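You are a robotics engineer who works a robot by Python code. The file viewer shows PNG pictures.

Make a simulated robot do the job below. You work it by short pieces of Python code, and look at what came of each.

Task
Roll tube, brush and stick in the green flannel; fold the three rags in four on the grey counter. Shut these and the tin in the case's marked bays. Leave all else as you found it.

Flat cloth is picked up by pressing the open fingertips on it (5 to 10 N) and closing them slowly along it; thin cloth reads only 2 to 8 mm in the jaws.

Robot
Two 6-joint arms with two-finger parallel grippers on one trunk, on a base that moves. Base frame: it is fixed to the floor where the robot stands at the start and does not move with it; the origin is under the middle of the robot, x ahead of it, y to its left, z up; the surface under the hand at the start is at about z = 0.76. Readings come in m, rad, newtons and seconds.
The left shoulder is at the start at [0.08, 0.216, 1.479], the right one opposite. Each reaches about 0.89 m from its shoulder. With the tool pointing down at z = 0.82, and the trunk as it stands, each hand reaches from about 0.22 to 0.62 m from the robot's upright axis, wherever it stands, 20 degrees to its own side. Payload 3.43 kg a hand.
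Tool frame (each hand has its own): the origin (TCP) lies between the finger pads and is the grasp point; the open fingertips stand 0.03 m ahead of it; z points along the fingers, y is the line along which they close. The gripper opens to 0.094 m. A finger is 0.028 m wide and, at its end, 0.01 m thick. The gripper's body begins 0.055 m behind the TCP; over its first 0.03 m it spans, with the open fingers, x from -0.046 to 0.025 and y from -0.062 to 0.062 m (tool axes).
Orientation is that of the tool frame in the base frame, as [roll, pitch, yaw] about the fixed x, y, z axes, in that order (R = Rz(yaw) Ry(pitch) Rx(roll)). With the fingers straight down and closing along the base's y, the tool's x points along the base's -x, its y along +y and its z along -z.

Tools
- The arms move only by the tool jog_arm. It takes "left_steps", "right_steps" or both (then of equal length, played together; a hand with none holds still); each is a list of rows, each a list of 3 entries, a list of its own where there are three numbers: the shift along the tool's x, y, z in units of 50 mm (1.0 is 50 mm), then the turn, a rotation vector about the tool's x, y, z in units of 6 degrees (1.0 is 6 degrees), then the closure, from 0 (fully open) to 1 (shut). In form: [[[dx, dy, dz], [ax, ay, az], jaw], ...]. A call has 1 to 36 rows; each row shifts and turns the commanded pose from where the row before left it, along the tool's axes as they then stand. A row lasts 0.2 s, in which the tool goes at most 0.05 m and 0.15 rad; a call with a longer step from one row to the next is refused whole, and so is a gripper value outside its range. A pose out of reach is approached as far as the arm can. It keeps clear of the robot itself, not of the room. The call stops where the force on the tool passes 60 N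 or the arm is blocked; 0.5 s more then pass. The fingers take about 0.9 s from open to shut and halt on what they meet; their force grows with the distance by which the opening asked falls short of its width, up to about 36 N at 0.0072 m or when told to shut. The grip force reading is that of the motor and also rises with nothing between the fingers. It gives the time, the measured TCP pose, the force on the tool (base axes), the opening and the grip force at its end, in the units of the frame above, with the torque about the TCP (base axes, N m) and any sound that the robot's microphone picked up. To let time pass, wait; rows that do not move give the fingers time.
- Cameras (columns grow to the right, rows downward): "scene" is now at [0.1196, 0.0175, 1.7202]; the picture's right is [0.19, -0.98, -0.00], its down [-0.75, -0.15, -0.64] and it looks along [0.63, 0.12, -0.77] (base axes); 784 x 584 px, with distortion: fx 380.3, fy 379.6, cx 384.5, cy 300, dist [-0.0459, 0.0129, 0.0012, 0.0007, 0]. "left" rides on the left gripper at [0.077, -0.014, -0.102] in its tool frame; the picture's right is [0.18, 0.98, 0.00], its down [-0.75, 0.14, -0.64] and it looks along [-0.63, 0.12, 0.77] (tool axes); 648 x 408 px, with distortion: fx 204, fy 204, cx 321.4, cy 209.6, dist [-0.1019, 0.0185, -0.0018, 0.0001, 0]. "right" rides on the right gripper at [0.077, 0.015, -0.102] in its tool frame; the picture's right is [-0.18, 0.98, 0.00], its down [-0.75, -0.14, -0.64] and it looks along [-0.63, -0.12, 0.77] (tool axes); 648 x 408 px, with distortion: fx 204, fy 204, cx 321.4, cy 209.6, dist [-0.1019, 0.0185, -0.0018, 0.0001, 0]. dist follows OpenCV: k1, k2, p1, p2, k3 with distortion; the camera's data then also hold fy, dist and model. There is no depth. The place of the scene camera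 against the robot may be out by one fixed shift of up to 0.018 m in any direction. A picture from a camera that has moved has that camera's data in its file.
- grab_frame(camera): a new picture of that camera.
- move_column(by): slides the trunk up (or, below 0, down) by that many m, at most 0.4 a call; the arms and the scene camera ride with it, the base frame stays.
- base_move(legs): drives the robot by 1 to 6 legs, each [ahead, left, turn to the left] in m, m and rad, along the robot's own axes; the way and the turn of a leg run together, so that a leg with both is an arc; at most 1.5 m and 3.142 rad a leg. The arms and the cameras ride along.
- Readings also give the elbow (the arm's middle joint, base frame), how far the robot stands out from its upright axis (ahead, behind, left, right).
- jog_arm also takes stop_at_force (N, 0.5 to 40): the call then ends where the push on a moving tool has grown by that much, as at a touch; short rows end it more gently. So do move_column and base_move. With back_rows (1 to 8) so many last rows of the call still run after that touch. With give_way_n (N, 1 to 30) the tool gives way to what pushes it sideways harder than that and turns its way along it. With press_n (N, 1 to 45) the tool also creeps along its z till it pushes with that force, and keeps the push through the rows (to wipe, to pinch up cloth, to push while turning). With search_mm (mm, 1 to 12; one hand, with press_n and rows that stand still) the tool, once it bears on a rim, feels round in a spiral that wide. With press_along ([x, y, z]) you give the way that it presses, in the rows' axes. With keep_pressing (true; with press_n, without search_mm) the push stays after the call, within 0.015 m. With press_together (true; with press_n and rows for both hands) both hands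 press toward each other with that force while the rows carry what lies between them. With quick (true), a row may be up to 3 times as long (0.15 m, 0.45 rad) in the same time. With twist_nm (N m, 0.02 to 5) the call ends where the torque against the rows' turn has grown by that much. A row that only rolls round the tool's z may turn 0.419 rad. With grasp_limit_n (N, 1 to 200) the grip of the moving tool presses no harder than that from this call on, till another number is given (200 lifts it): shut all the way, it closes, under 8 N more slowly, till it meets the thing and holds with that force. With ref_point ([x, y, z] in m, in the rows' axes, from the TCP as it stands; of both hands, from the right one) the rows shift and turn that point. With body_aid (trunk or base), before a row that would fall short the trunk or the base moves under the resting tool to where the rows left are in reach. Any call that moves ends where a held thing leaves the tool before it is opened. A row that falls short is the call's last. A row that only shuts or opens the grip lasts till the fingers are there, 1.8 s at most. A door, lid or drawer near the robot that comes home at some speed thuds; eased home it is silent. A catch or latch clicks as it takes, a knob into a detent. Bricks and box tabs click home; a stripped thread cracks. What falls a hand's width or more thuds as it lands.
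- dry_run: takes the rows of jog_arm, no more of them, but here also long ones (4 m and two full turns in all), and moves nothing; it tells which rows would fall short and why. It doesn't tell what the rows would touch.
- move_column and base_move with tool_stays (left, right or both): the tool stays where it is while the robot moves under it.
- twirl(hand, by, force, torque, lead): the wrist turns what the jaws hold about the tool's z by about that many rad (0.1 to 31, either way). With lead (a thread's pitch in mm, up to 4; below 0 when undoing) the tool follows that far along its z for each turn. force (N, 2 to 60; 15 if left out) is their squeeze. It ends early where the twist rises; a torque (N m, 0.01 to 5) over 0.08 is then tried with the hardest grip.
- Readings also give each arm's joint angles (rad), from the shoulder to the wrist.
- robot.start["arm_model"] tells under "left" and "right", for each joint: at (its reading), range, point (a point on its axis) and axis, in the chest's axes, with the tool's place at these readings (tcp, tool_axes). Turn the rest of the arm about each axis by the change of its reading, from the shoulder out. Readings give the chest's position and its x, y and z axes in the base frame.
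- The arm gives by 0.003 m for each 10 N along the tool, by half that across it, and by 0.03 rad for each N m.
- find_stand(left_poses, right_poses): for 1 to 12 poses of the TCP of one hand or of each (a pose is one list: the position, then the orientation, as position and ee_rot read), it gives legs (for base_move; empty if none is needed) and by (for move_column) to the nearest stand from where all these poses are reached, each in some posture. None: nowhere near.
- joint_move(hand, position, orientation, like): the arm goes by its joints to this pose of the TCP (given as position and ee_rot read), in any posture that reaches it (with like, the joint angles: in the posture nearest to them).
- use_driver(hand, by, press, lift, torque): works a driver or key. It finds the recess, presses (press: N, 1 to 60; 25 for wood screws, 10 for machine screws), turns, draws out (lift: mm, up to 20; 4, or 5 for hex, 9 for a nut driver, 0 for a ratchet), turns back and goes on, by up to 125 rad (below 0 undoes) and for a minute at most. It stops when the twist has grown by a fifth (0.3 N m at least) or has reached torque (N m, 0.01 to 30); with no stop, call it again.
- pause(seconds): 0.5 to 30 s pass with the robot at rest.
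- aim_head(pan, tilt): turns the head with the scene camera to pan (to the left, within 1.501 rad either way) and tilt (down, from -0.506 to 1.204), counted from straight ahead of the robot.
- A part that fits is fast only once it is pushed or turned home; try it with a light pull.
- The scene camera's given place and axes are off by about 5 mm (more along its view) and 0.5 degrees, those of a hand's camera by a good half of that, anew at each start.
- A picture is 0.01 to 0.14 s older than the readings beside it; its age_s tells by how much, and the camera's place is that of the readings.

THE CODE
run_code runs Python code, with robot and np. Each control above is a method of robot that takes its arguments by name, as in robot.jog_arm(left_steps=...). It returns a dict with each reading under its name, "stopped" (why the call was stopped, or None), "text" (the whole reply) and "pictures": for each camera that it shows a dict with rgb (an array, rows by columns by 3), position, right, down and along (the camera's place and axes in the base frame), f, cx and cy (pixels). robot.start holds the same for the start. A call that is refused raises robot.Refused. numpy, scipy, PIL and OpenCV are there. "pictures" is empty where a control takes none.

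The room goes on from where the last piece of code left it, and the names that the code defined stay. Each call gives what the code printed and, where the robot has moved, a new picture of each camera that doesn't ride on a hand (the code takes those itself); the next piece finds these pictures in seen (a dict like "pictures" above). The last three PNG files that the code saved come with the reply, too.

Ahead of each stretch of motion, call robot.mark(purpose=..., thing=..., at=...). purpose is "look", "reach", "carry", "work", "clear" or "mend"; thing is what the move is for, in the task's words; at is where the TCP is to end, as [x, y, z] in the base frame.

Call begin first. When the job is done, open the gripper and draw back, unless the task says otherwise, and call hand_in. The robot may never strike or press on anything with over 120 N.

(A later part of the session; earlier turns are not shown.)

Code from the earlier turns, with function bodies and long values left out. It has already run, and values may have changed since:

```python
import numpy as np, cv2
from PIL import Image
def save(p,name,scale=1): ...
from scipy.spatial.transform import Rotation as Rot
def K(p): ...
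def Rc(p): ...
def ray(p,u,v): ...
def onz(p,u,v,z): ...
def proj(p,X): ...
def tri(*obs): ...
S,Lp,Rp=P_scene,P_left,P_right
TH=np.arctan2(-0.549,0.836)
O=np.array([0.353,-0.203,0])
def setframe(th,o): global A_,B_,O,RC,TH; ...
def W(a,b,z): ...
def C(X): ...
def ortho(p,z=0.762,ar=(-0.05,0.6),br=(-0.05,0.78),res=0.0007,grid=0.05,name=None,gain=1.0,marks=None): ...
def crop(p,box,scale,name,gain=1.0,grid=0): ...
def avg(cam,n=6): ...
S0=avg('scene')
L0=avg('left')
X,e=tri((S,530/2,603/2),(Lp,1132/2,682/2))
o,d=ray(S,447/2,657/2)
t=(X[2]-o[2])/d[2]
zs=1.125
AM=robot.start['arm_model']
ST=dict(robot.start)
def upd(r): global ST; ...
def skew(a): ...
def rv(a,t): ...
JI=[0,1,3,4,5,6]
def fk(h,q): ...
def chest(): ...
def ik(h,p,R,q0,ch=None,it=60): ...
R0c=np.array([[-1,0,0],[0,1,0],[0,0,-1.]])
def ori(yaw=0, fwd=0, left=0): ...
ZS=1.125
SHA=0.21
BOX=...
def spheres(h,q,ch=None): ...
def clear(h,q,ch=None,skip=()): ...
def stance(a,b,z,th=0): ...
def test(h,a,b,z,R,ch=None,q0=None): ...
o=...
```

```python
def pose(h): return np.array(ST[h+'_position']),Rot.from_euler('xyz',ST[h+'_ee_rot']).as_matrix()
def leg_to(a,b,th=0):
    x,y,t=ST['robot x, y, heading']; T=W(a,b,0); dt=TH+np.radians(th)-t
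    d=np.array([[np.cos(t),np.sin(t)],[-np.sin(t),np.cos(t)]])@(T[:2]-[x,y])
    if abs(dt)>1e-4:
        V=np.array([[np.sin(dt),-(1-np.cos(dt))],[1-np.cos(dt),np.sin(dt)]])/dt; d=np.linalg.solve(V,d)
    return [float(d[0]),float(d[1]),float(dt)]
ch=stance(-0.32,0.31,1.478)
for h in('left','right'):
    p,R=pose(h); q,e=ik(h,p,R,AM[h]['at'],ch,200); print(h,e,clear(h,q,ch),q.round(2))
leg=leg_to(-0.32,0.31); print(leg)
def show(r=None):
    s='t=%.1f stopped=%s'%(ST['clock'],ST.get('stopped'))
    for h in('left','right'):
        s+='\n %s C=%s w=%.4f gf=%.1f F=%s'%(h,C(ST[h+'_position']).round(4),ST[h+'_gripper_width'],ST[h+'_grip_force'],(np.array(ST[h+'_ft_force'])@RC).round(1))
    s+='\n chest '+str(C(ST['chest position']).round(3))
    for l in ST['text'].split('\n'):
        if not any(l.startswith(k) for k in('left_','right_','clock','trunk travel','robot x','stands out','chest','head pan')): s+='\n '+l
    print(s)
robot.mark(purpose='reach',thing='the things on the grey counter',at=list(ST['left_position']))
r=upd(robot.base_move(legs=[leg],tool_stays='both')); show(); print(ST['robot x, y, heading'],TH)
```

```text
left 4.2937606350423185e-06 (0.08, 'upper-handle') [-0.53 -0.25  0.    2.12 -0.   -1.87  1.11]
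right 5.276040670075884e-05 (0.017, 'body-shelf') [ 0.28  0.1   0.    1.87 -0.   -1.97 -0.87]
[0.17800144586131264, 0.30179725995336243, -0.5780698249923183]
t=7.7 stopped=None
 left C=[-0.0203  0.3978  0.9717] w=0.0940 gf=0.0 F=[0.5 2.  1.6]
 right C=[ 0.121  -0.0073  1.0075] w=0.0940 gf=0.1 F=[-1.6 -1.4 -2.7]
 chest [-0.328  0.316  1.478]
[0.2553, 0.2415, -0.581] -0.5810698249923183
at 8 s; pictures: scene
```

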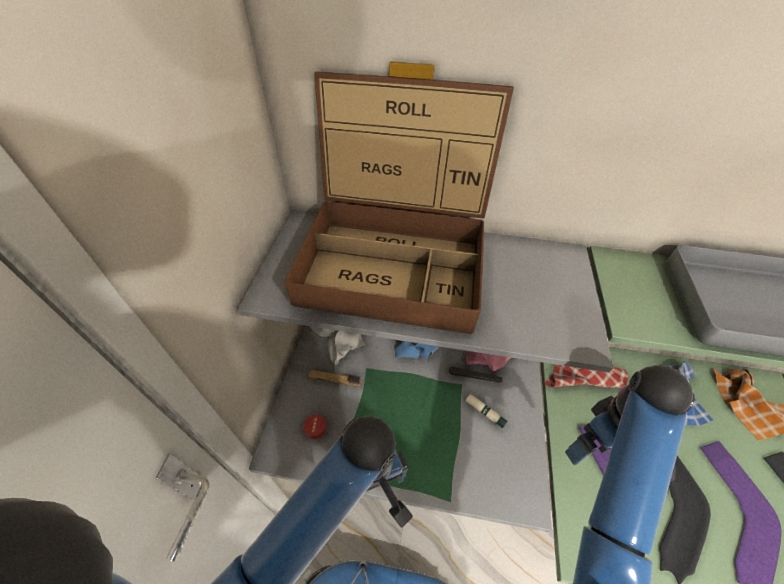

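```python
S1=avg('scene'); print(S1['position'])
crop(S1,(225,50,545,350),4,'c1.png',1.3,20)
crop(S1,(240,310,620,540),3.5,'c2.png',1.4,20)
```

```text
[0.3615 0.1909 1.7203]
at 8 s; pictures: c1.png, c2.png
```

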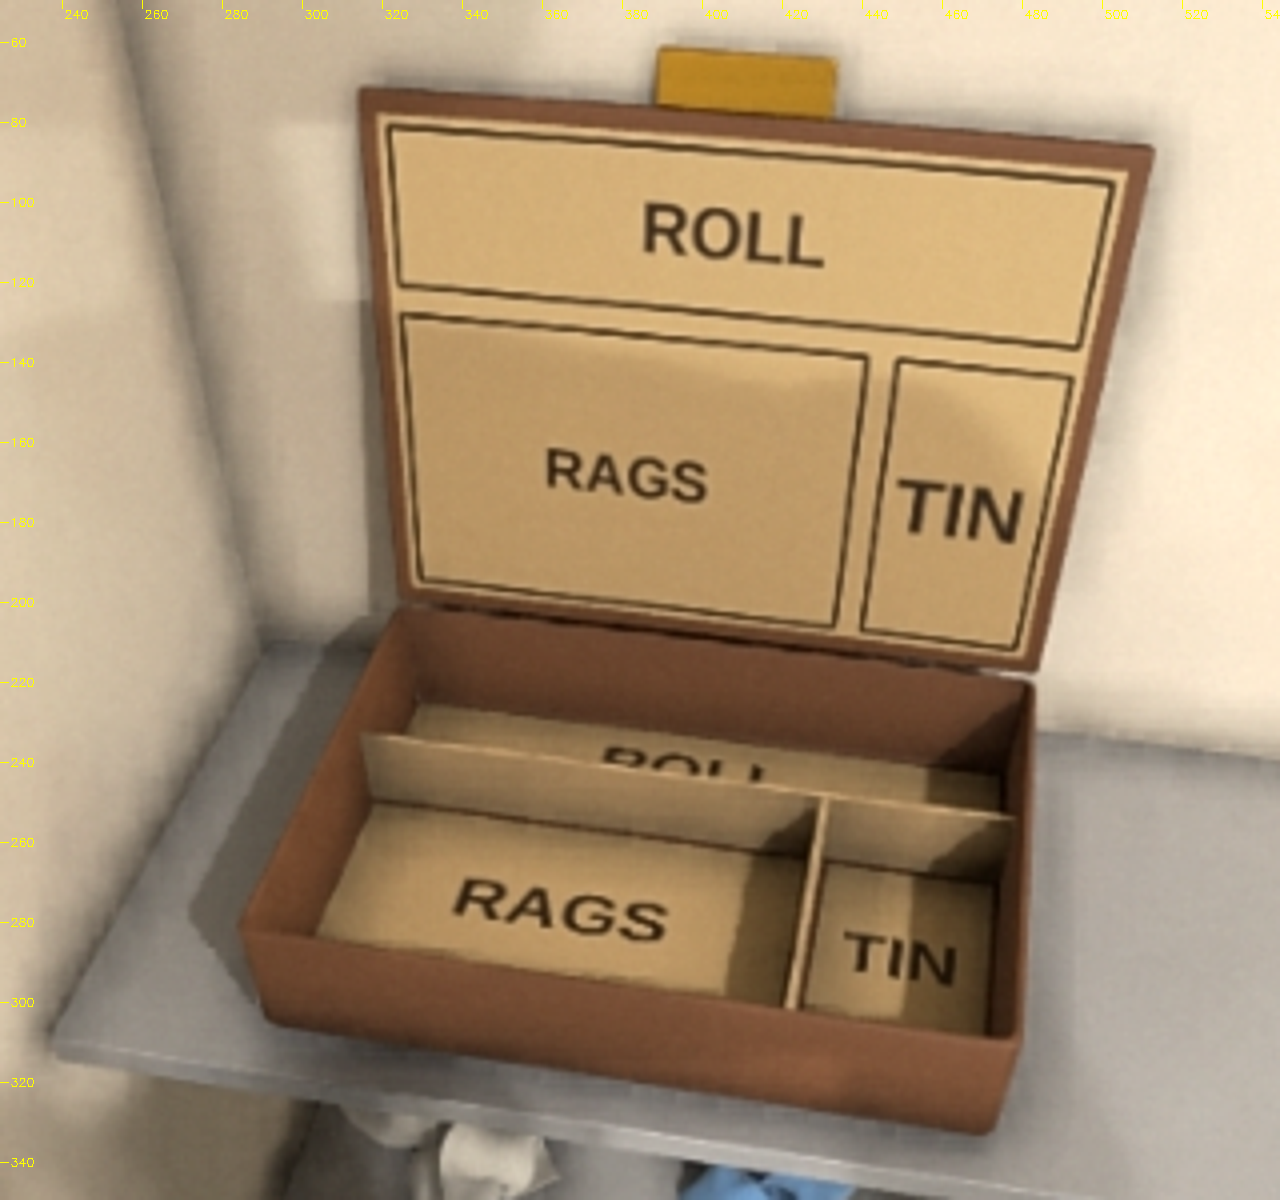

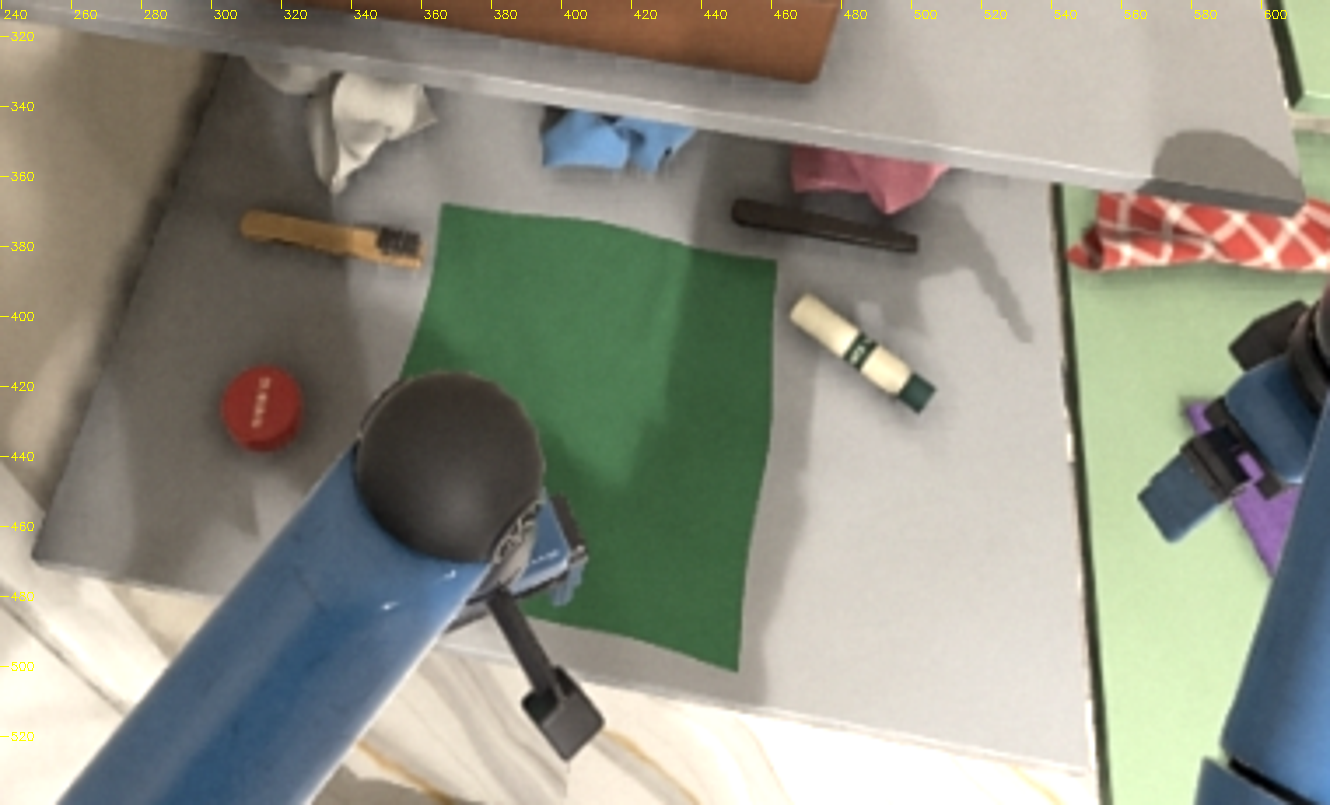

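```python
def u0(x,y): return (330+x/3.5-0.5,20+y/3.5-0.5)
def u1(x,y): return (225+x/4-0.5,50+y/4-0.5)
pairs={'lid TL':((488,59),(360,87)),'lid TR':((1058,214),(1155,147)),'tab TL':((697,63),(660,45)),'tab TR':((825,95),(837,59)),
'lid BR':((848,652),(1037,671)),'rim FL':((168,595),(240,927)),'rim FR':((620,866),(1020,1046)),'rim BR':((838,660),(1035,684)),'base FR':((598,937),(990,1135)),'base FL':((170,678),(268,1022)),
'div L':((330,531),(362,735)),'div X':((617,679),(824,797)),'floor L':((327,588),(374,800)),'floor X':((608,733),(822,861)),'shelf FL':((42,643),(52,1043)),'shelf BL':((325,475),(262,645))}
for k,(x,y) in pairs.items():
    X,e=tri((S0,*u0(*x)),(S1,*u1(*y))); print(k,C(X).round(3),e)
def u2(x,y): return (240+x/3.5-0.5,310+y/3.5-0.5)
for k,(x,y) in {'fl near':((861/2,869/2),(738,672)),'fl r':((994/2,720/2),(777,262)),'fl far':((856/2,622/2),(443,203)),'shelf FR':((1232/2,735/2),(1303,203))}.items():
    X,e=tri((S0,x[0]-0.25,x[1]-0.25),(S1,*u2(*y))); print(k,C(X).round(3),e)
```

```text
lid TL [0.519 0.611 1.465] [0.0003, 0.0003]
lid TR [0.524 0.252 1.464] [0.0002, 0.0002]
tab TL [0.524 0.471 1.489] [0.0003, 0.0003]
tab TR [0.528 0.393 1.487] [0.0002, 0.0002]
lid BR [0.493 0.252 1.203] [0.0004, 0.0004]
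rim FL [0.225 0.609 1.205] [0.0002, 0.0002]
rim FR [0.226 0.252 1.199] [0.0023, 0.0023]
rim BR [0.481 0.253 1.203] [0.0001, 0.0001]
base FR [0.227 0.253 1.135] [0.001, 0.001]
base FL [0.225 0.609 1.136] [0.0005, 0.0005]
div L [0.395 0.609 1.18 ] [0.0002, 0.0002]
div X [0.39  0.356 1.182] [0.0008, 0.0008]
floor L [0.4   0.611 1.127] [0.0002, 0.0002]
floor X [0.391 0.352 1.136] [0.0006, 0.0006]
shelf FL [0.196 0.715 1.128] [0.0003, 0.0003]
shelf BL [0.538 0.732 1.12 ] [0.0016, 0.0016]
fl near [0.02  0.224 0.76 ] [0.0019, 0.0019]
fl r [0.313 0.223 0.779] [0.0005, 0.0005]
fl far [0.333 0.496 0.745] [0.0014, 0.0014]
shelf FR [ 0.206 -0.     1.133] [0.005, 0.005]
at 8 s; pictures: none, as the robot has not moved
```

```python
ZS=1.13;SHA=0.198
BOX['shelf']=([SHA,-0.9,ZS-0.024],[0.6,0.8,ZS]); BOX['case']=([0.224,0.25,ZS],[0.485,0.612,1.204]); BOX['lid']=([0.48,0.25,ZS],[0.53,0.612,1.49])
p=np.array(ST['left_position'])-[0,0,0.11]
robot.mark(purpose='reach',thing='brush, tube and stick',at=p.tolist())
r=upd(robot.move_column(by=-0.11))
r=upd(robot.aim_head(pan=0.0,tilt=0.95)); show()
S2=avg('scene');L2=avg('left');R2=avg('right')
ortho(S2,name='o1.png',gain=1.4);save(L2,'l.png',2);save(R2,'r.png',2)
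```

```text
t=10.7 stopped=None
 left C=[-0.0197  0.3976  0.8618] w=0.0940 gf=0.0 F=[ 0.5 -0.   1.1]
 right C=[ 0.1216 -0.0075  0.8979] w=0.0940 gf=0.0 F=[-1.4 -1.  -0.5]
 chest [-0.328  0.316  1.369]
at 11 s; pictures: scene, o1.png, l.png, r.png
```

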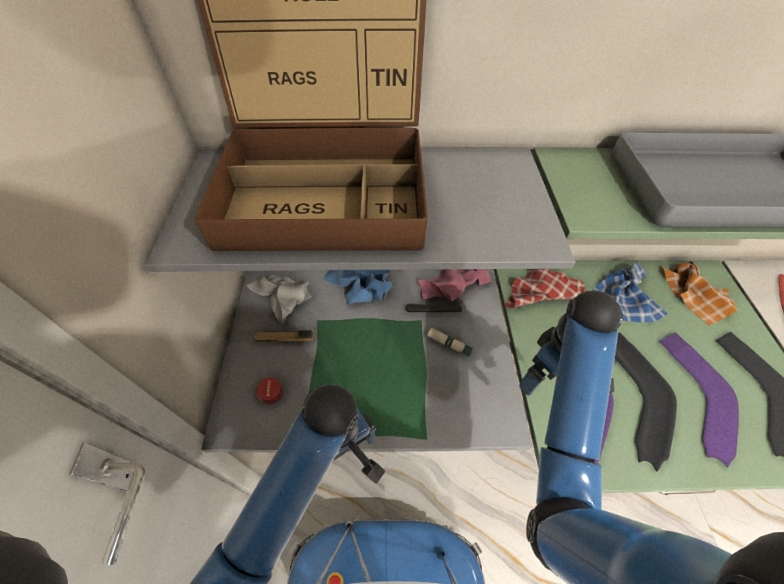

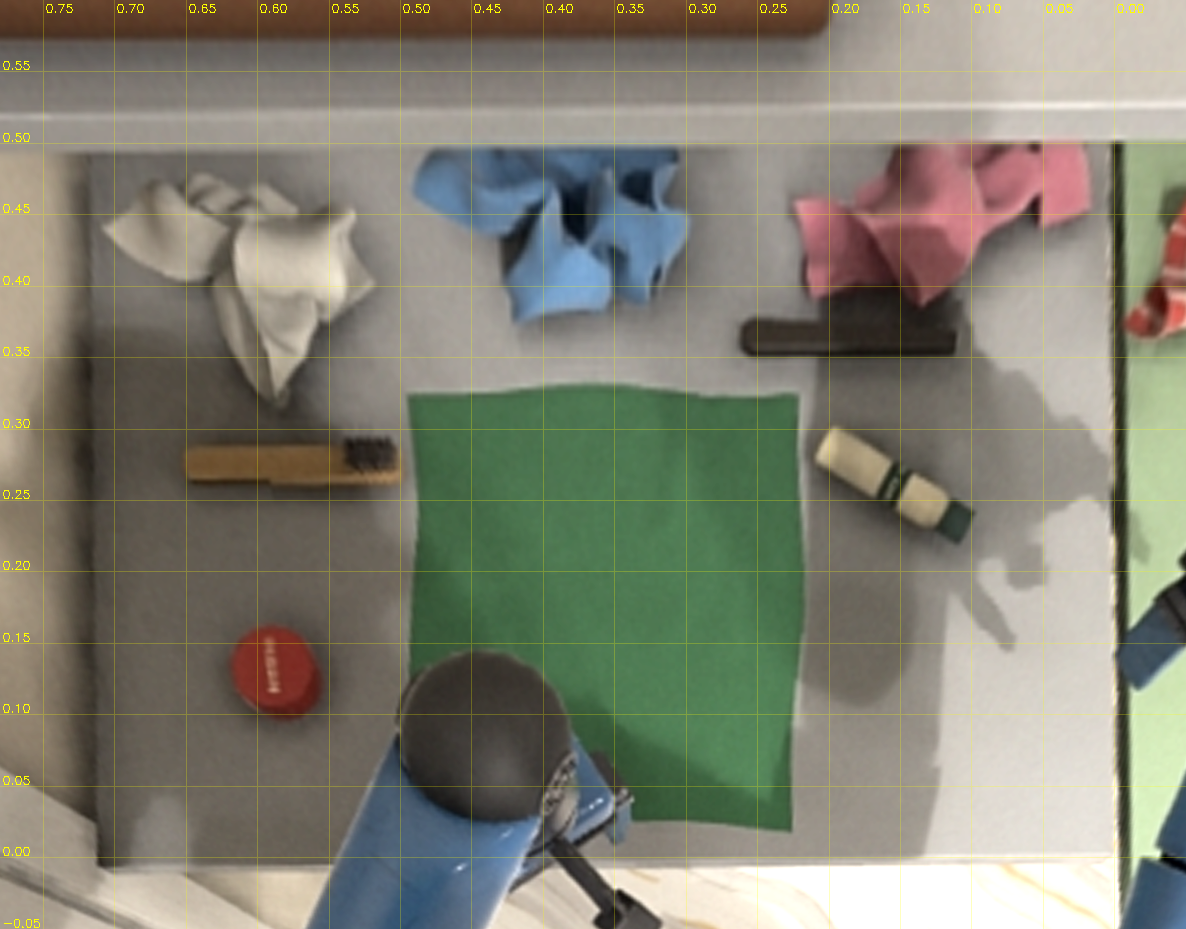

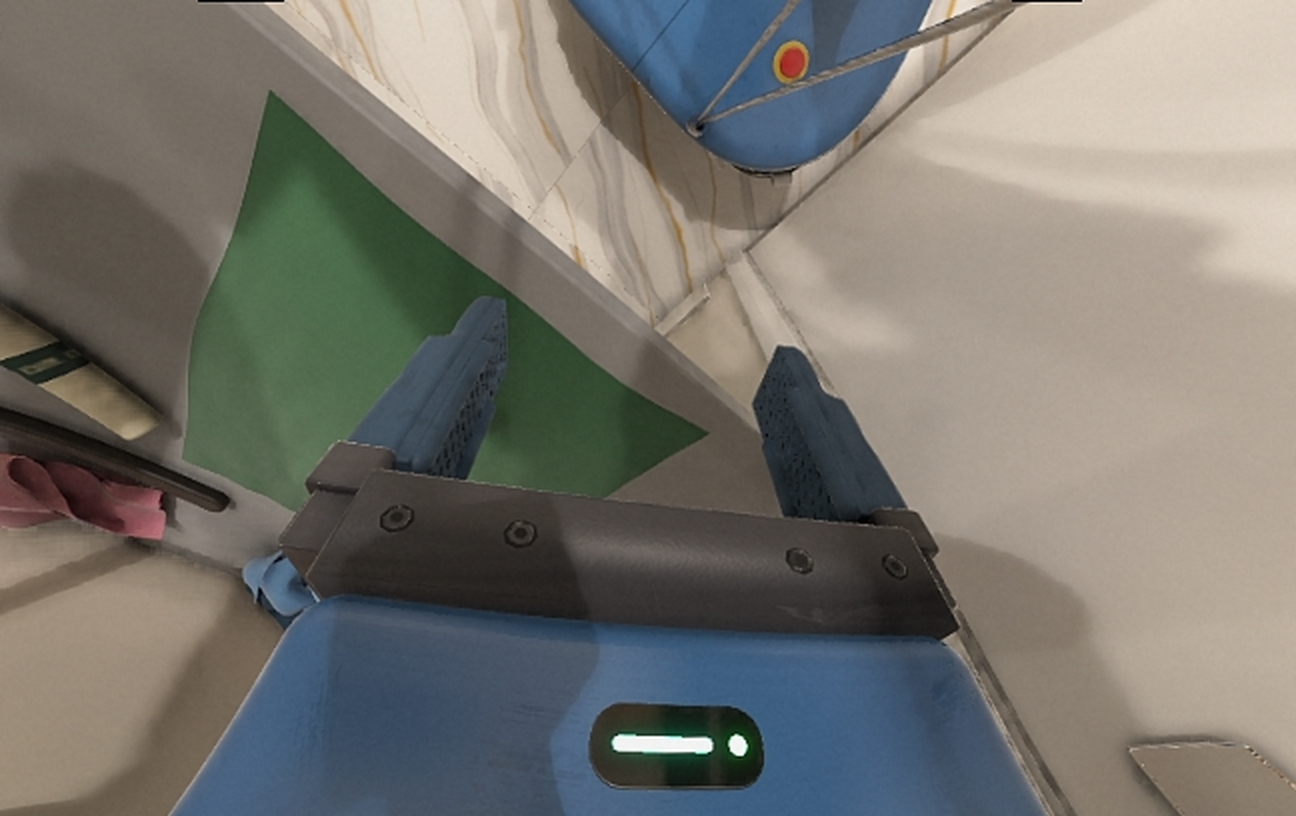

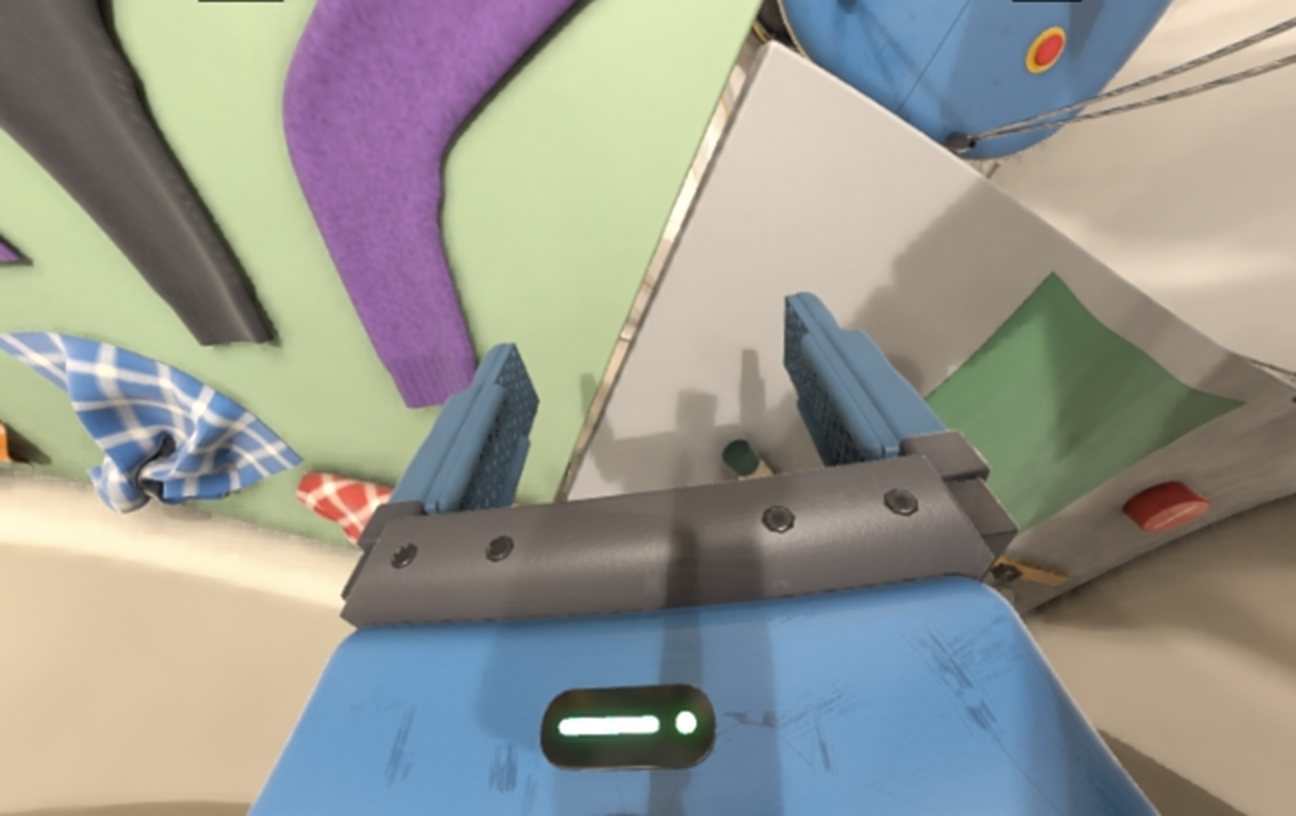

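```python
from scipy.interpolate import PchipInterpolator
from scipy.spatial.transform import RotationSpline,Slerp
JAW={'left':0.094,'right':0.094}
def wp(a,b,z,o,w=None): return (W(a,b,z),ori(*o) if not isinstance(o,np.ndarray) else o,w)
def plan(L=None,R=None,v=0.2,om=0.65,n=None,ease=True,hold=0,start=None):
    arms={h:x for h,x in(('left',L),('right',R)) if x}
    full={}
    for h,x in arms.items():
        p,Rm=pose(h) if not(start and h in start) else start[h]
        l=[(p,Rm,JAW[h])]
        for y in x: l.append((np.array(y[0]),y[1],l[-1][2] if y[2] is None else y[2]))
        full[h]=l
    m=max(len(l) for l in full.values())
    for l in full.values():
        while len(l)<m: l.append(l[-1])
    c=np.array([max(max(np.linalg.norm(l[i+1][0]-l[i][0])/v,Rot.from_matrix(l[i][1].T@l[i+1][1]).magnitude()/om,0.05) for l in full.values()) for i in range(m-1)])
    t=np.r_[0,np.cumsum(c)]
    N=n or int(np.ceil(t[-1]/0.2))+(1 if ease else 0)
    while True:
        w=np.ones(N)
        if ease and N>=4: w[0]=0.55;w[-1]=0.35;w[-2]=0.75
        s=np.r_[0,np.cumsum(w)]/w.sum()*t[-1]; s[-1]=t[-1]
        out={};ok=True
        for h,l in full.items():
            P=np.array([C(y[0]) for y in l]); P=PchipInterpolator(t,P)(s); P=np.array([W(*x) for x in P])
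            Rs=Slerp(t,Rot.from_matrix([y[1] for y in l]))(s).as_matrix()
            J=np.interp(s,t,[y[2] for y in l])
            rows=[]
            for i in range(N):
                d=Rs[i].T@(P[i+1]-P[i]); a=Rot.from_matrix(Rs[i].T@Rs[i+1]).as_rotvec()
                if np.linalg.norm(d)>0.0495 or np.linalg.norm(a)>0.148: ok=False
                rows.append([(d/0.05).tolist(),(np.degrees(a)/6).tolist(),float(np.clip(1-J[i+1]/0.094,0,1))])
            rows+=[[[0,0,0],[0,0,0],rows[-1][2]]]*hold
            out[h]=dict(rows=rows,P=P,R=Rs,J=J)
        if ok: return out
        N+=1
def check(pl,skip=(),verbose=True):
    Q={};good=True
    for h,d in pl.items():
        q=np.array(ST[h+'_joint angles']); worst=(9,'');em=0;Q[h]=[];ie=0;dq=0
        for i,(p,R) in enumerate(zip(d['P'],d['R'])):
            q0=q; q,e=ik(h,p,R,q); Q[h].append(q); dq=max(dq,np.abs(q-q0).max())
            if e>em: em=e;ie=i
            c=clear(h,q,skip=skip)
            if c[0]<worst[0]: worst=c+(i,)
        if verbose: print(h,'rows',len(d['rows']),'ikerr %.4f@%d'%(em,ie),'clear',worst,'dq %.2f'%dq,'qend',q[JI].round(2))
        if em>0.003 or worst[0]<0.004: good=False
    n=len(next(iter(Q.values())))
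    for h in('left','right'):
        if h not in Q: Q[h]=[np.array(ST[h+'_joint angles'])]*n
    best=(9,)
    for i in range(n):
        a=spheres('left',Q['left'][i]);b=spheres('right',Q['right'][i])
        D=np.linalg.norm(np.array([x[0] for x in a])[:,None]-np.array([x[0] for x in b])[None],axis=2)-np.array([x[1] for x in a])[:,None]-np.array([x[1] for x in b])[None]
        k=np.unravel_index(D.argmin(),D.shape)
        if D.min()<best[0]: best=(round(float(D.min()),3),a[k[0]][2],b[k[1]][2],i)
    if verbose: print('arm-arm',best)
    return good and best[0]>0.004
def run(pl,**kw):
    n=len(next(iter(pl.values()))['rows'])
    k=int(np.ceil(n/36)); ed=np.linspace(0,n,k+1).round().astype(int)
    for i in range(k):
        r=upd(robot.jog_arm(**{h+'_steps':d['rows'][ed[i]:ed[i+1]] for h,d in pl.items()},**kw))
        for h,d in pl.items(): JAW[h]=(1-d['rows'][ed[i+1]-1][2])*0.094
        if r['stopped']: break
    return r
def go(L=None,R=None,v=0.2,om=0.65,n=None,ease=True,hold=0,skip=(),force=False,quiet=False,**kw):
    pl=plan(L,R,v,om,n,ease,hold)
    if not check(pl,skip,not quiet) and not force:
        check(pl,skip); raise Exception('plan not clear')
    r=run(pl,**kw)
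    if not quiet or r['stopped']: show()
    return r
def mark(purpose,thing,a,b,z): robot.mark(purpose=purpose,thing=thing,at=[round(float(x),4) for x in W(a,b,z)])
for sz in(1.369,1.35,1.33):
    ch=(chest()[0]+[0,0,sz-1.369],chest()[1]);print(sz)
    for h,a,b,z,o in [('left',0.305,0.44,0.79,(-90,0,0)),('right',0.305,0.28,0.79,(90,0,0)),('left',0.27,0.44,0.83,(-90,8,0)),('left',0.23,0.44,0.85,(-90,15,0)),('left',0.272,0.575,0.79,(-90,0,0)),('left',0.272,0.575,0.84,(-90,10,0)),('right',0.362,0.19,0.79,(90,10,0)),('right',0.362,0.19,0.83,(90,20,0)),('left',0.04,0.44,0.79,(-90,0,0)),('left',0.15,0.44,0.92,(-90,0,0))]:
        print('  ',h,a,b,z,o,test(h,a,b,z,ori(*o),ch))
crop(S2,(240,260,500,410),5,'c2.png',1.5,20)
crop(L0,(50,90,170,230),8,'c1.png',1.8,20)
```

```text
1.369
   left 0.305 0.44 0.79 (-90, 0, 0) ('ok ', (0.015, 'fore-shelf'), [-0.17, 0.72, 0.56, -0.0, -1.28, -1.41])
   right 0.305 0.28 0.79 (90, 0, 0) ('NO 0.007', (-0.023, 'fore-shelf'), [-0.31, 0.97, 0.06, -0.0, -1.03, -1.26])
   left 0.27 0.44 0.83 (-90, 8, 0) ('ok ', (0.025, 'fore-shelf'), [-0.19, 0.41, 1.22, -0.03, -1.49, -1.38])
   left 0.23 0.44 0.85 (-90, 15, 0) ('ok ', (0.016, 'fore-shelf'), [-0.22, 0.22, 1.54, -0.06, -1.51, -1.36])
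   left 0.272 0.575 0.79 (-90, 0, 0) ('ok ', (0.035, 'cam-lwall'), [0.08, 0.52, 0.92, -0.0, -1.44, -1.65])
   left 0.272 0.575 0.84 (-90, 10, 0) ('ok ', (0.018, 'fore-shelf'), [0.09, 0.37, 1.3, 0.02, -1.5, -1.66])
   right 0.362 0.19 0.79 (90, 10, 0) ('NO 0.009', (-0.038, 'fore-shelf'), [-0.15, 0.98, 0.03, -0.03, -0.83, -1.4])
   right 0.362 0.19 0.83 (90, 20, 0) ('ok ', (0.016, 'fore-shelf'), [-0.16, 0.6, 0.88, -0.06, -1.13, -1.39])
   left 0.04 0.44 0.79 (-90, 0, 0) ('ok ', (0.063, 'upper-handle'), [-0.31, -0.15, 1.8, -0.0, -1.66, -1.26])
   left 0.15 0.44 0.92 (-90, 0, 0) ('NO 0.004', (0.002, 'fore-shelf'), [-0.23, 0.2, 1.82, -0.0, -2.01, -1.34])
1.35
   left 0.305 0.44 0.79 (-90, 0, 0) ('ok ', (0.029, 'fore-shelf'), [-0.17, 0.68, 0.71, -0.0, -1.38, -1.41])
   right 0.305 0.28 0.79 (90, 0, 0) ('ok ', (0.007, 'fore-shelf'), [-0.31, 0.83, 0.42, -0.0, -1.25, -1.26])
   left 0.27 0.44 0.83 (-90, 8, 0) ('ok ', (0.027, 'fore-shelf'), [-0.19, 0.41, 1.28, -0.03, -1.55, -1.39])
   left 0.23 0.44 0.85 (-90, 15, 0) ('ok ', (0.016, 'fore-shelf'), [-0.22, 0.23, 1.59, -0.05, -1.56, -1.36])
   left 0.272 0.575 0.79 (-90, 0, 0) ('ok ', (0.035, 'cam-lwall'), [0.08, 0.5, 1.01, -0.0, -1.51, -1.65])
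   left 0.272 0.575 0.84 (-90, 10, 0) ('ok ', (0.018, 'fore-shelf'), [0.09, 0.38, 1.36, 0.02, -1.56, -1.66])
   right 0.362 0.19 0.79 (90, 10, 0) ('ok ', (-0.003, 'fore-shelf'), [-0.15, 0.85, 0.37, -0.03, -1.04, -1.4])
   right 0.362 0.19 0.83 (90, 20, 0) ('ok ', (0.025, 'fore-shelf'), [-0.16, 0.58, 0.97, -0.06, -1.2, -1.4])
   left 0.04 0.44 0.79 (-90, 0, 0) ('ok ', (0.063, 'upper-handle'), [-0.31, -0.15, 1.86, -0.0, -1.72, -1.26])
   left 0.15 0.44 0.92 (-90, 0, 0) ('NO 0.023', (0.002, 'fore-shelf'), [-0.23, 0.21, 1.86, -0.0, -2.01, -1.34])
1.33
   left 0.305 0.44 0.79 (-90, 0, 0) ('ok ', (0.04, 'fore-shelf'), [-0.17, 0.65, 0.82, -0.0, -1.47, -1.41])
   right 0.305 0.28 0.79 (90, 0, 0) ('ok ', (0.027, 'fore-shelf'), [-0.31, 0.76, 0.62, -0.0, -1.38, -1.26])
   left 0.27 0.44 0.83 (-90, 8, 0) ('ok ', (0.027, 'fore-shelf'), [-0.19, 0.41, 1.34, -0.03, -1.61, -1.39])
   left 0.23 0.44 0.85 (-90, 15, 0) ('ok ', (0.016, 'fore-shelf'), [-0.22, 0.24, 1.64, -0.06, -1.62, -1.37])
   left 0.272 0.575 0.79 (-90, 0, 0) ('ok ', (0.035, 'cam-lwall'), [0.08, 0.49, 1.09, -0.0, -1.58, -1.65])
   left 0.272 0.575 0.84 (-90, 10, 0) ('ok ', (0.018, 'fore-shelf'), [0.09, 0.38, 1.42, 0.02, -1.62, -1.66])
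   right 0.362 0.19 0.79 (90, 10, 0) ('ok ', (0.021, 'fore-shelf'), [-0.15, 0.76, 0.6, -0.03, -1.19, -1.41])
   right 0.362 0.19 0.83 (90, 20, 0) ('ok ', (0.032, 'fore-shelf'), [-0.16, 0.57, 1.04, -0.06, -1.27, -1.4])
   left 0.04 0.44 0.79 (-90, 0, 0) ('ok ', (0.063, 'upper-handle'), [-0.31, -0.14, 1.92, -0.0, -1.78, -1.26])
   left 0.15 0.44 0.92 (-90, 0, 0) ('NO 0.043', (0.002, 'fore-shelf'), [-0.23, 0.24, 1.9, -0.0, -2.01, -1.34])
at 11 s; pictures: c2.png, c1.png
```

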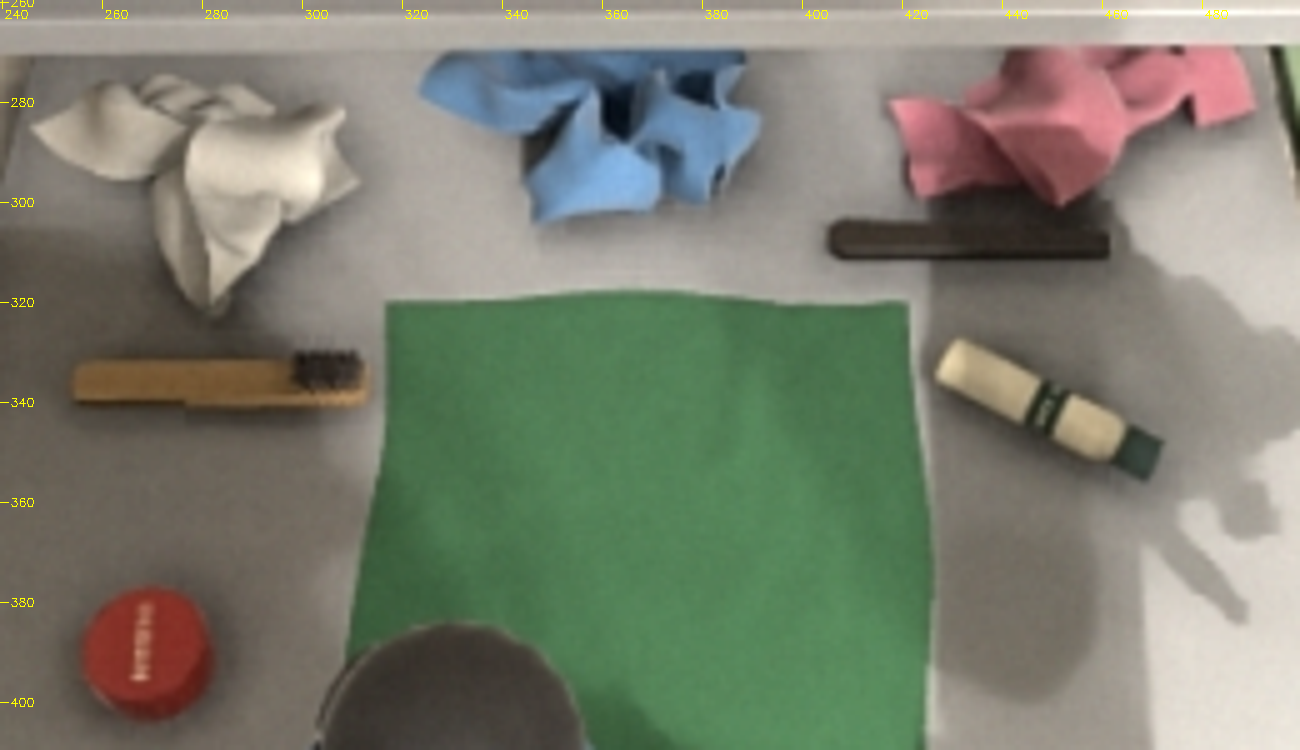

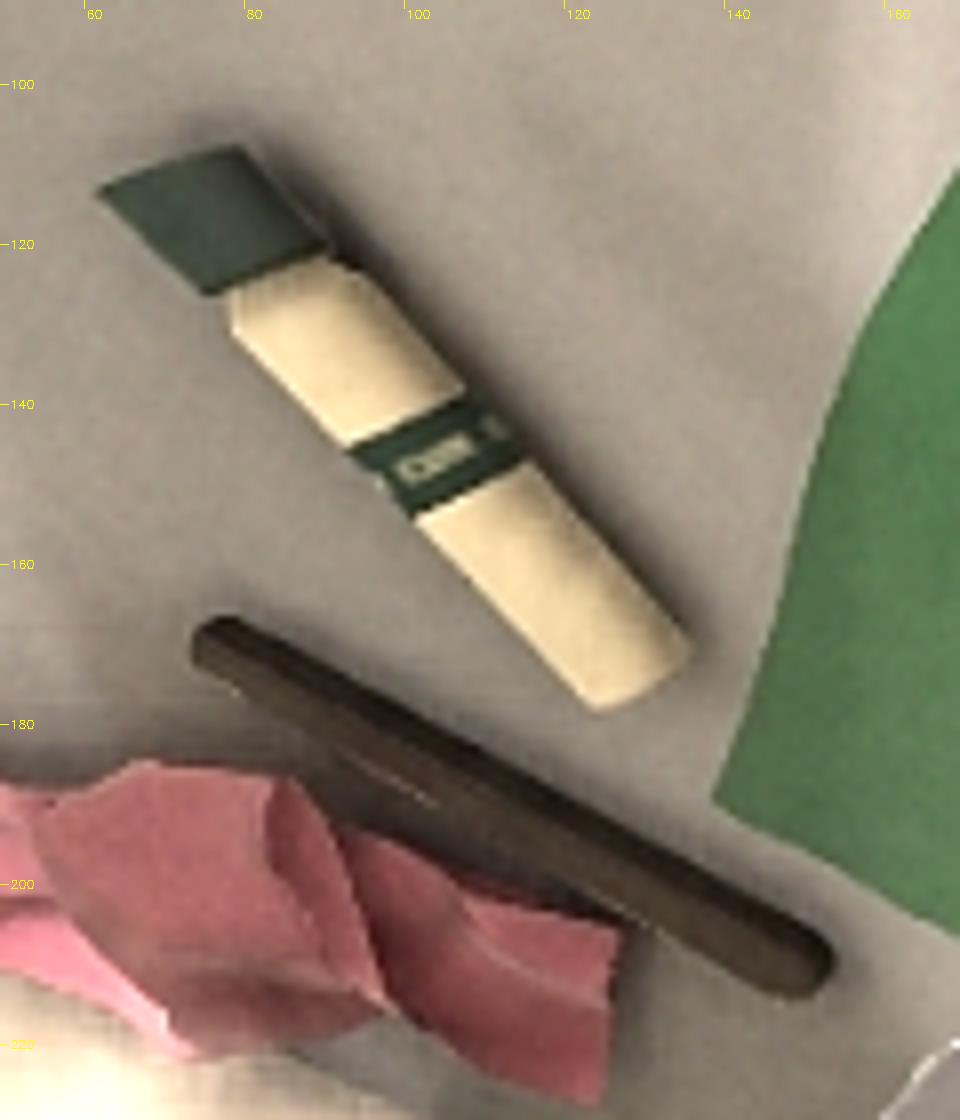

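```python
mark('reach','brush and tube',0.272,0.58,0.83)
r=upd(robot.move_column(by=-0.035))
go(L=[wp(0.10,0.47,0.845,(-30,4,0),0.07),wp(0.272,0.58,0.83,(-90,0,0),0.05)],R=[wp(0.17,0.06,0.845,(47,3,0),0.07),wp(0.254,0.16,0.835,(60,0,0),0.055)],om=0.7)
L3=avg('left',3);R3=avg('right',3)
save(L3,'l.png',2);save(R3,'r.png',2)
i1=ortho(L3,z=0.772,ar=(0.17,0.42),br=(0.42,0.72),res=0.0005,grid=0.02,gain=1.4);i2=ortho(R3,z=0.775,ar=(0.17,0.42),br=(0.04,0.34),res=0.0005,grid=0.02,gain=1.2)
Image.fromarray(np.hstack([i1,i2])).save('o1.png')
```

```text
left rows 17 ikerr 0.0000@15 clear (0.016, 'fore-shelf', 13) dq 0.18 qend [ 0.09  0.49  1.21 -0.   -1.7  -1.66]
right rows 17 ikerr 0.0000@1 clear (0.015, 'fore-shelf', 11) dq 0.07 qend [-0.11  0.43  1.31  0.   -1.75 -0.93]
arm-arm (0.196, 'cam', 'upper', 0)
t=15.9 stopped=None
 left C=[0.2719 0.5799 0.8297] w=0.0500 gf=0.1 F=[-0.2  0.8  1.6]
 right C=[0.2541 0.1605 0.8345] w=0.0540 gf=0.1 F=[-1.7 -1.4 -3.8]
 chest [-0.327  0.316  1.333]
 left joints allow a turn about the tool's z of: [1.222, -4.538]
 right joints allow a turn about the tool's z of: [3.84, -1.92]
at 16 s; pictures: scene, l.png, r.png, o1.png
```

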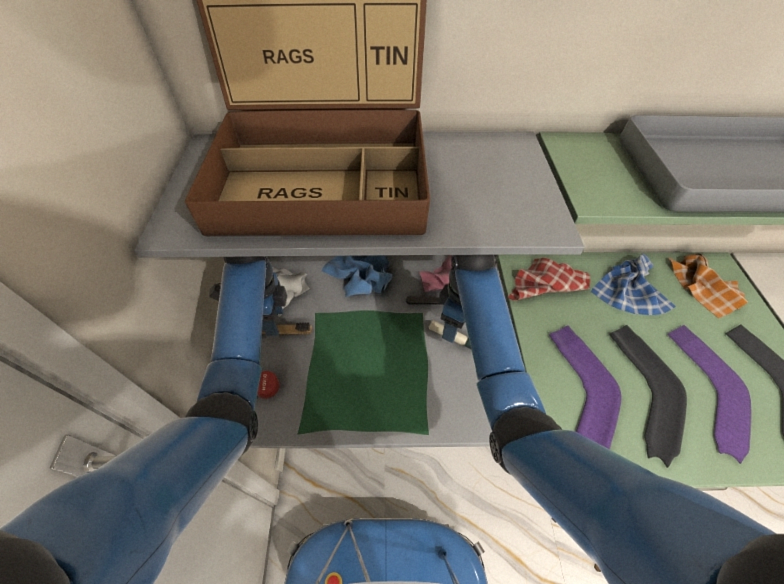

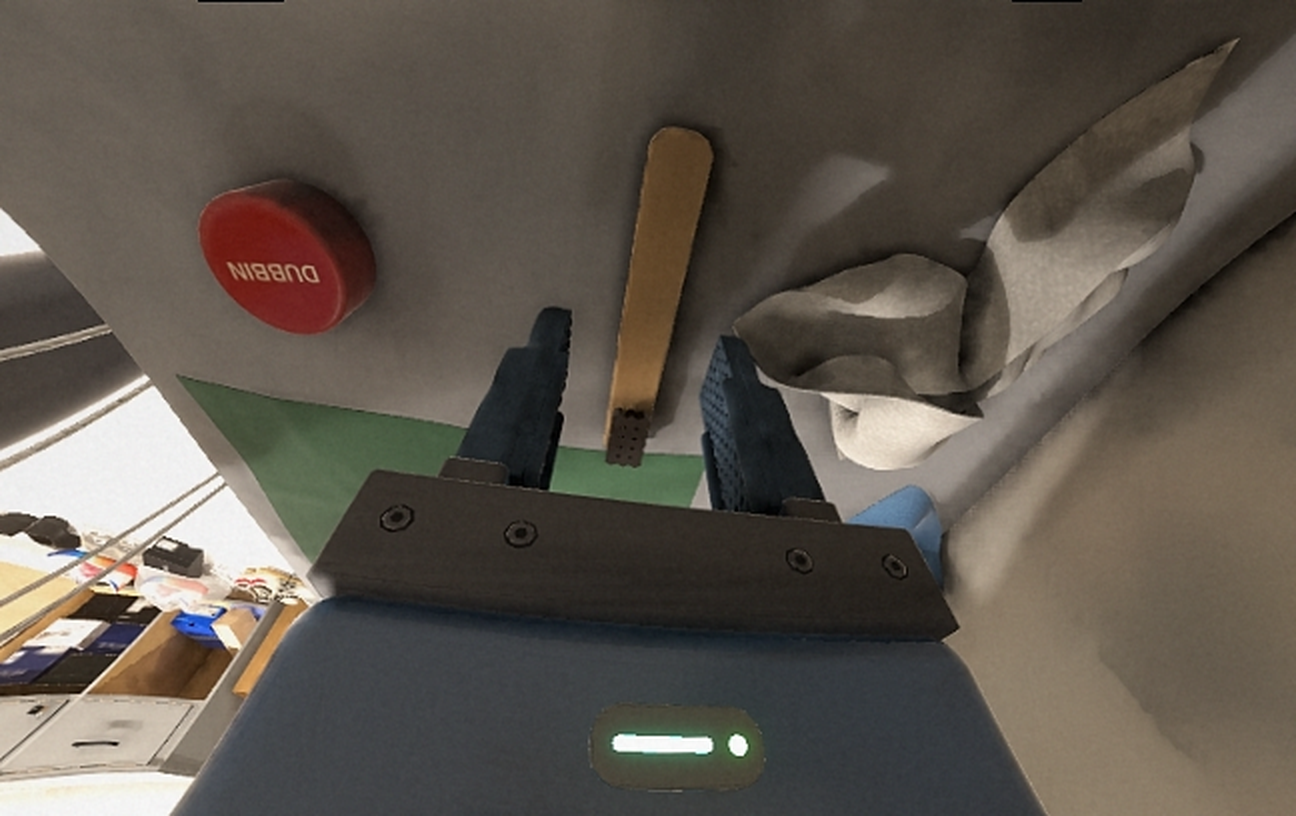

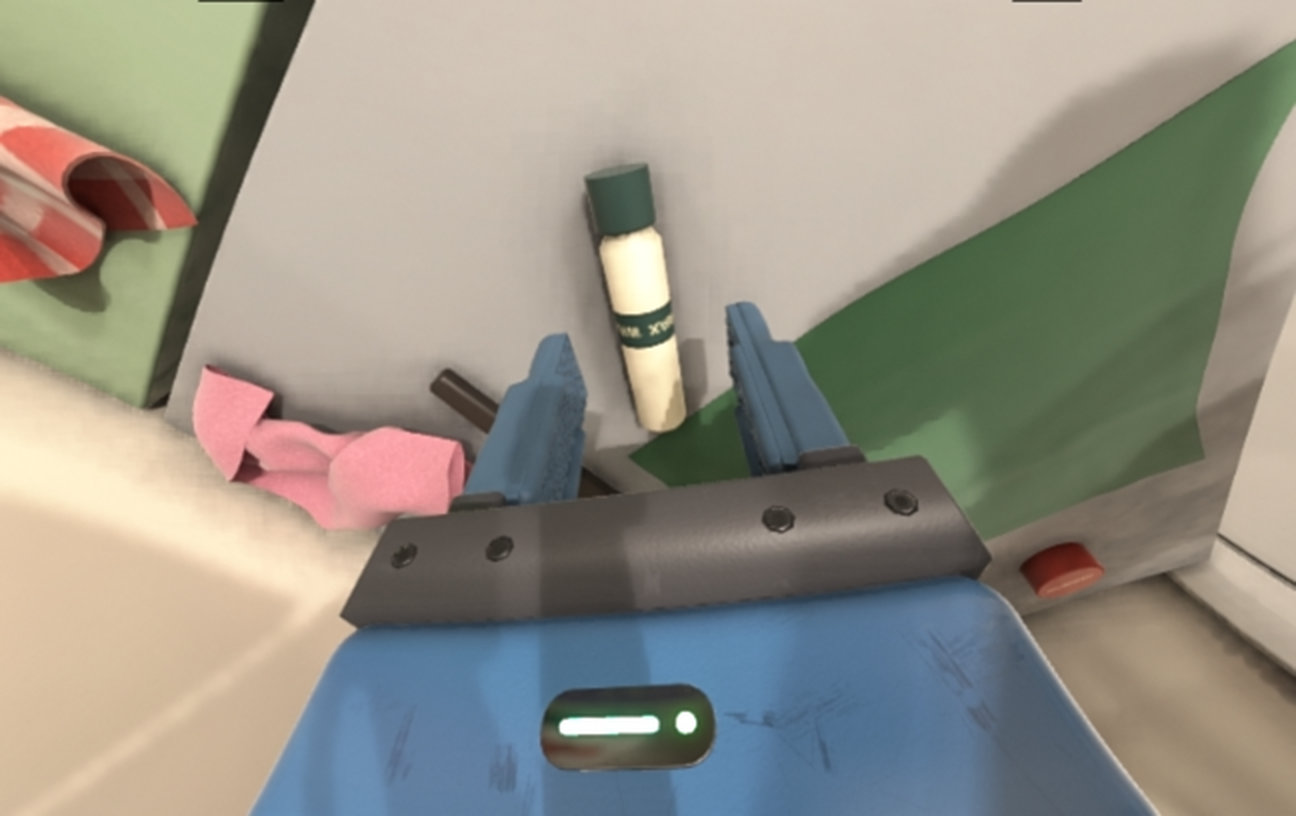

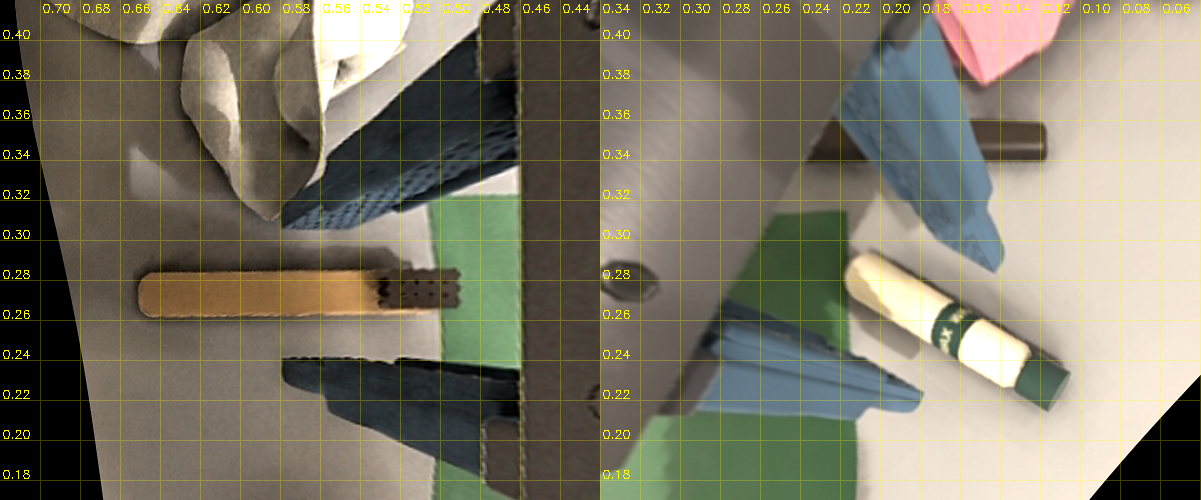

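```python
mark('reach','brush and tube',0.273,0.575,0.792)
go(L=[wp(0.273,0.575,0.80,(-90,0,0),0.04),wp(0.273,0.575,0.783,(-90,0,0))],R=[wp(0.255,0.164,0.803,(59,0,0),0.046),wp(0.255,0.164,0.801,(59,0,0))],v=0.03,ease=False,stop_at_force=6)
```

```text
left rows 9 ikerr 0.0001@9 clear (0.025, 'fore-shelf', 0) dq 0.02 qend [ 0.08  0.5   1.05 -0.   -1.55 -1.65]
right rows 9 ikerr 0.0001@2 clear (0.02, 'fore-shelf', 0) dq 0.03 qend [-0.12  0.44  1.21 -0.   -1.64 -0.91]
arm-arm (0.296, 'body', 'body', 9)
t=18.7 stopped=stopped in row 9 (left hand): the force on the tool changed by as much as was asked; the commanded pose now lies on the row's line, as far along as the tool got
 left C=[0.2732 0.5753 0.7904] w=0.0400 gf=0.1 F=[-1.4  1.7  3. ]
 right C=[0.2547 0.1638 0.801 ] w=0.0470 gf=0.0 F=[-0.6  0.6 -2.1]
 chest [-0.328  0.316  1.333]
 left joints allow a turn about the tool's z of: [1.222, -4.538]
 right joints allow a turn about the tool's z of: [3.84, -2.094]
 stopped in row 9 (left hand): the force on the tool changed by as much as was asked; the commanded pose now lies on the row's line, as far along as the tool got
at 19 s; pictures: scene
```

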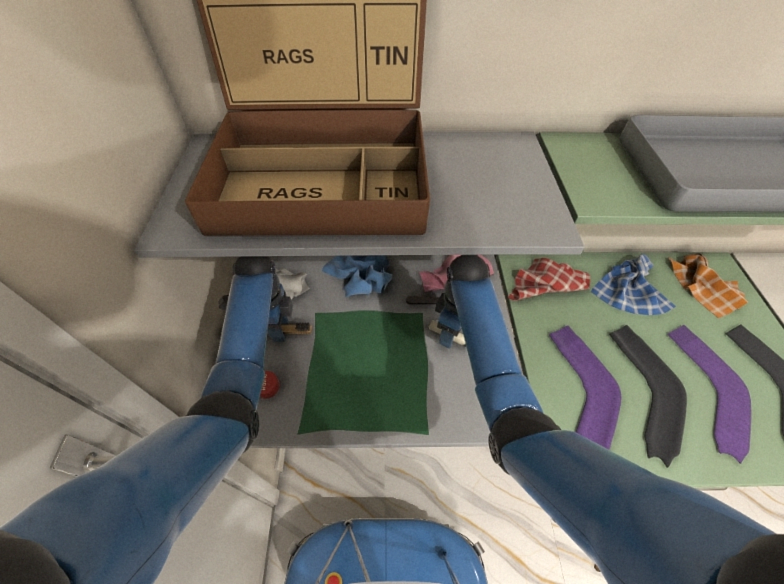

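```python
ZC=0.7605; BOX['counter']=([0,-1,0.72],[0.6,0.8,ZC])
def jaws(l=None,r=None,**kw):
    d={}
    for h,w in(('left',l),('right',r)):
        if w is not None: d[h+'_steps']=[[[0,0,0],[0,0,0],float(np.clip(1-w/0.094,0,1))]]; JAW[h]=w
    return upd(robot.jog_arm(**d,**kw))
mark('reach','brush and tube',0.273,0.575,0.792)
go(L=[wp(0.273,0.575,0.792,(-90,0,0),0.0)],R=[wp(0.255,0.164,0.798,(59,0,0),0.0)],n=2,hold=3,grasp_limit_n=12)
```

```text
left rows 5 ikerr 0.0000@0 clear (0.035, 'cam-lwall', 0) dq 0.00 qend [ 0.08  0.5   1.08 -0.   -1.58 -1.65]
right rows 5 ikerr 0.0000@2 clear (0.052, 'fore-shelf', 0) dq 0.01 qend [-0.12  0.44  1.19 -0.   -1.63 -0.9 ]
arm-arm (0.296, 'body', 'body', 2)
t=20.2 stopped=None
 left C=[0.2734 0.5753 0.7921] w=0.0220 gf=5.8 F=[0.1 1.1 1.2]
 right C=[0.256  0.1638 0.7982] w=0.0292 gf=0.1 F=[-0.6  0.5 -1.5]
 chest [-0.327  0.317  1.333]
 left joints allow a turn about the tool's z of: [1.222, -4.538]
 right joints allow a turn about the tool's z of: [3.84, -2.094]
at 20 s; pictures: scene
```

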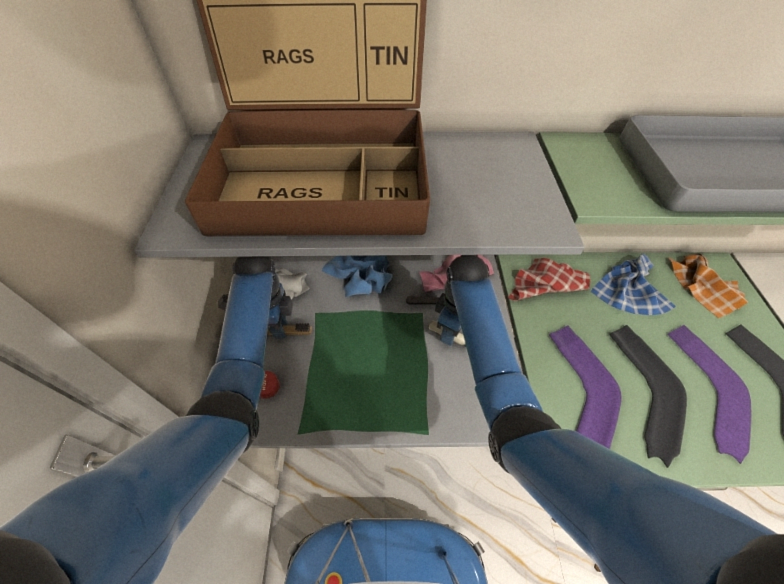

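```python
r=robot.grab_frame(camera='right'); print(r['text'][:1500]); save(r['pictures']['right'],'r.png',2)
```

```text
taken
at 21 s; pictures: r.png
```

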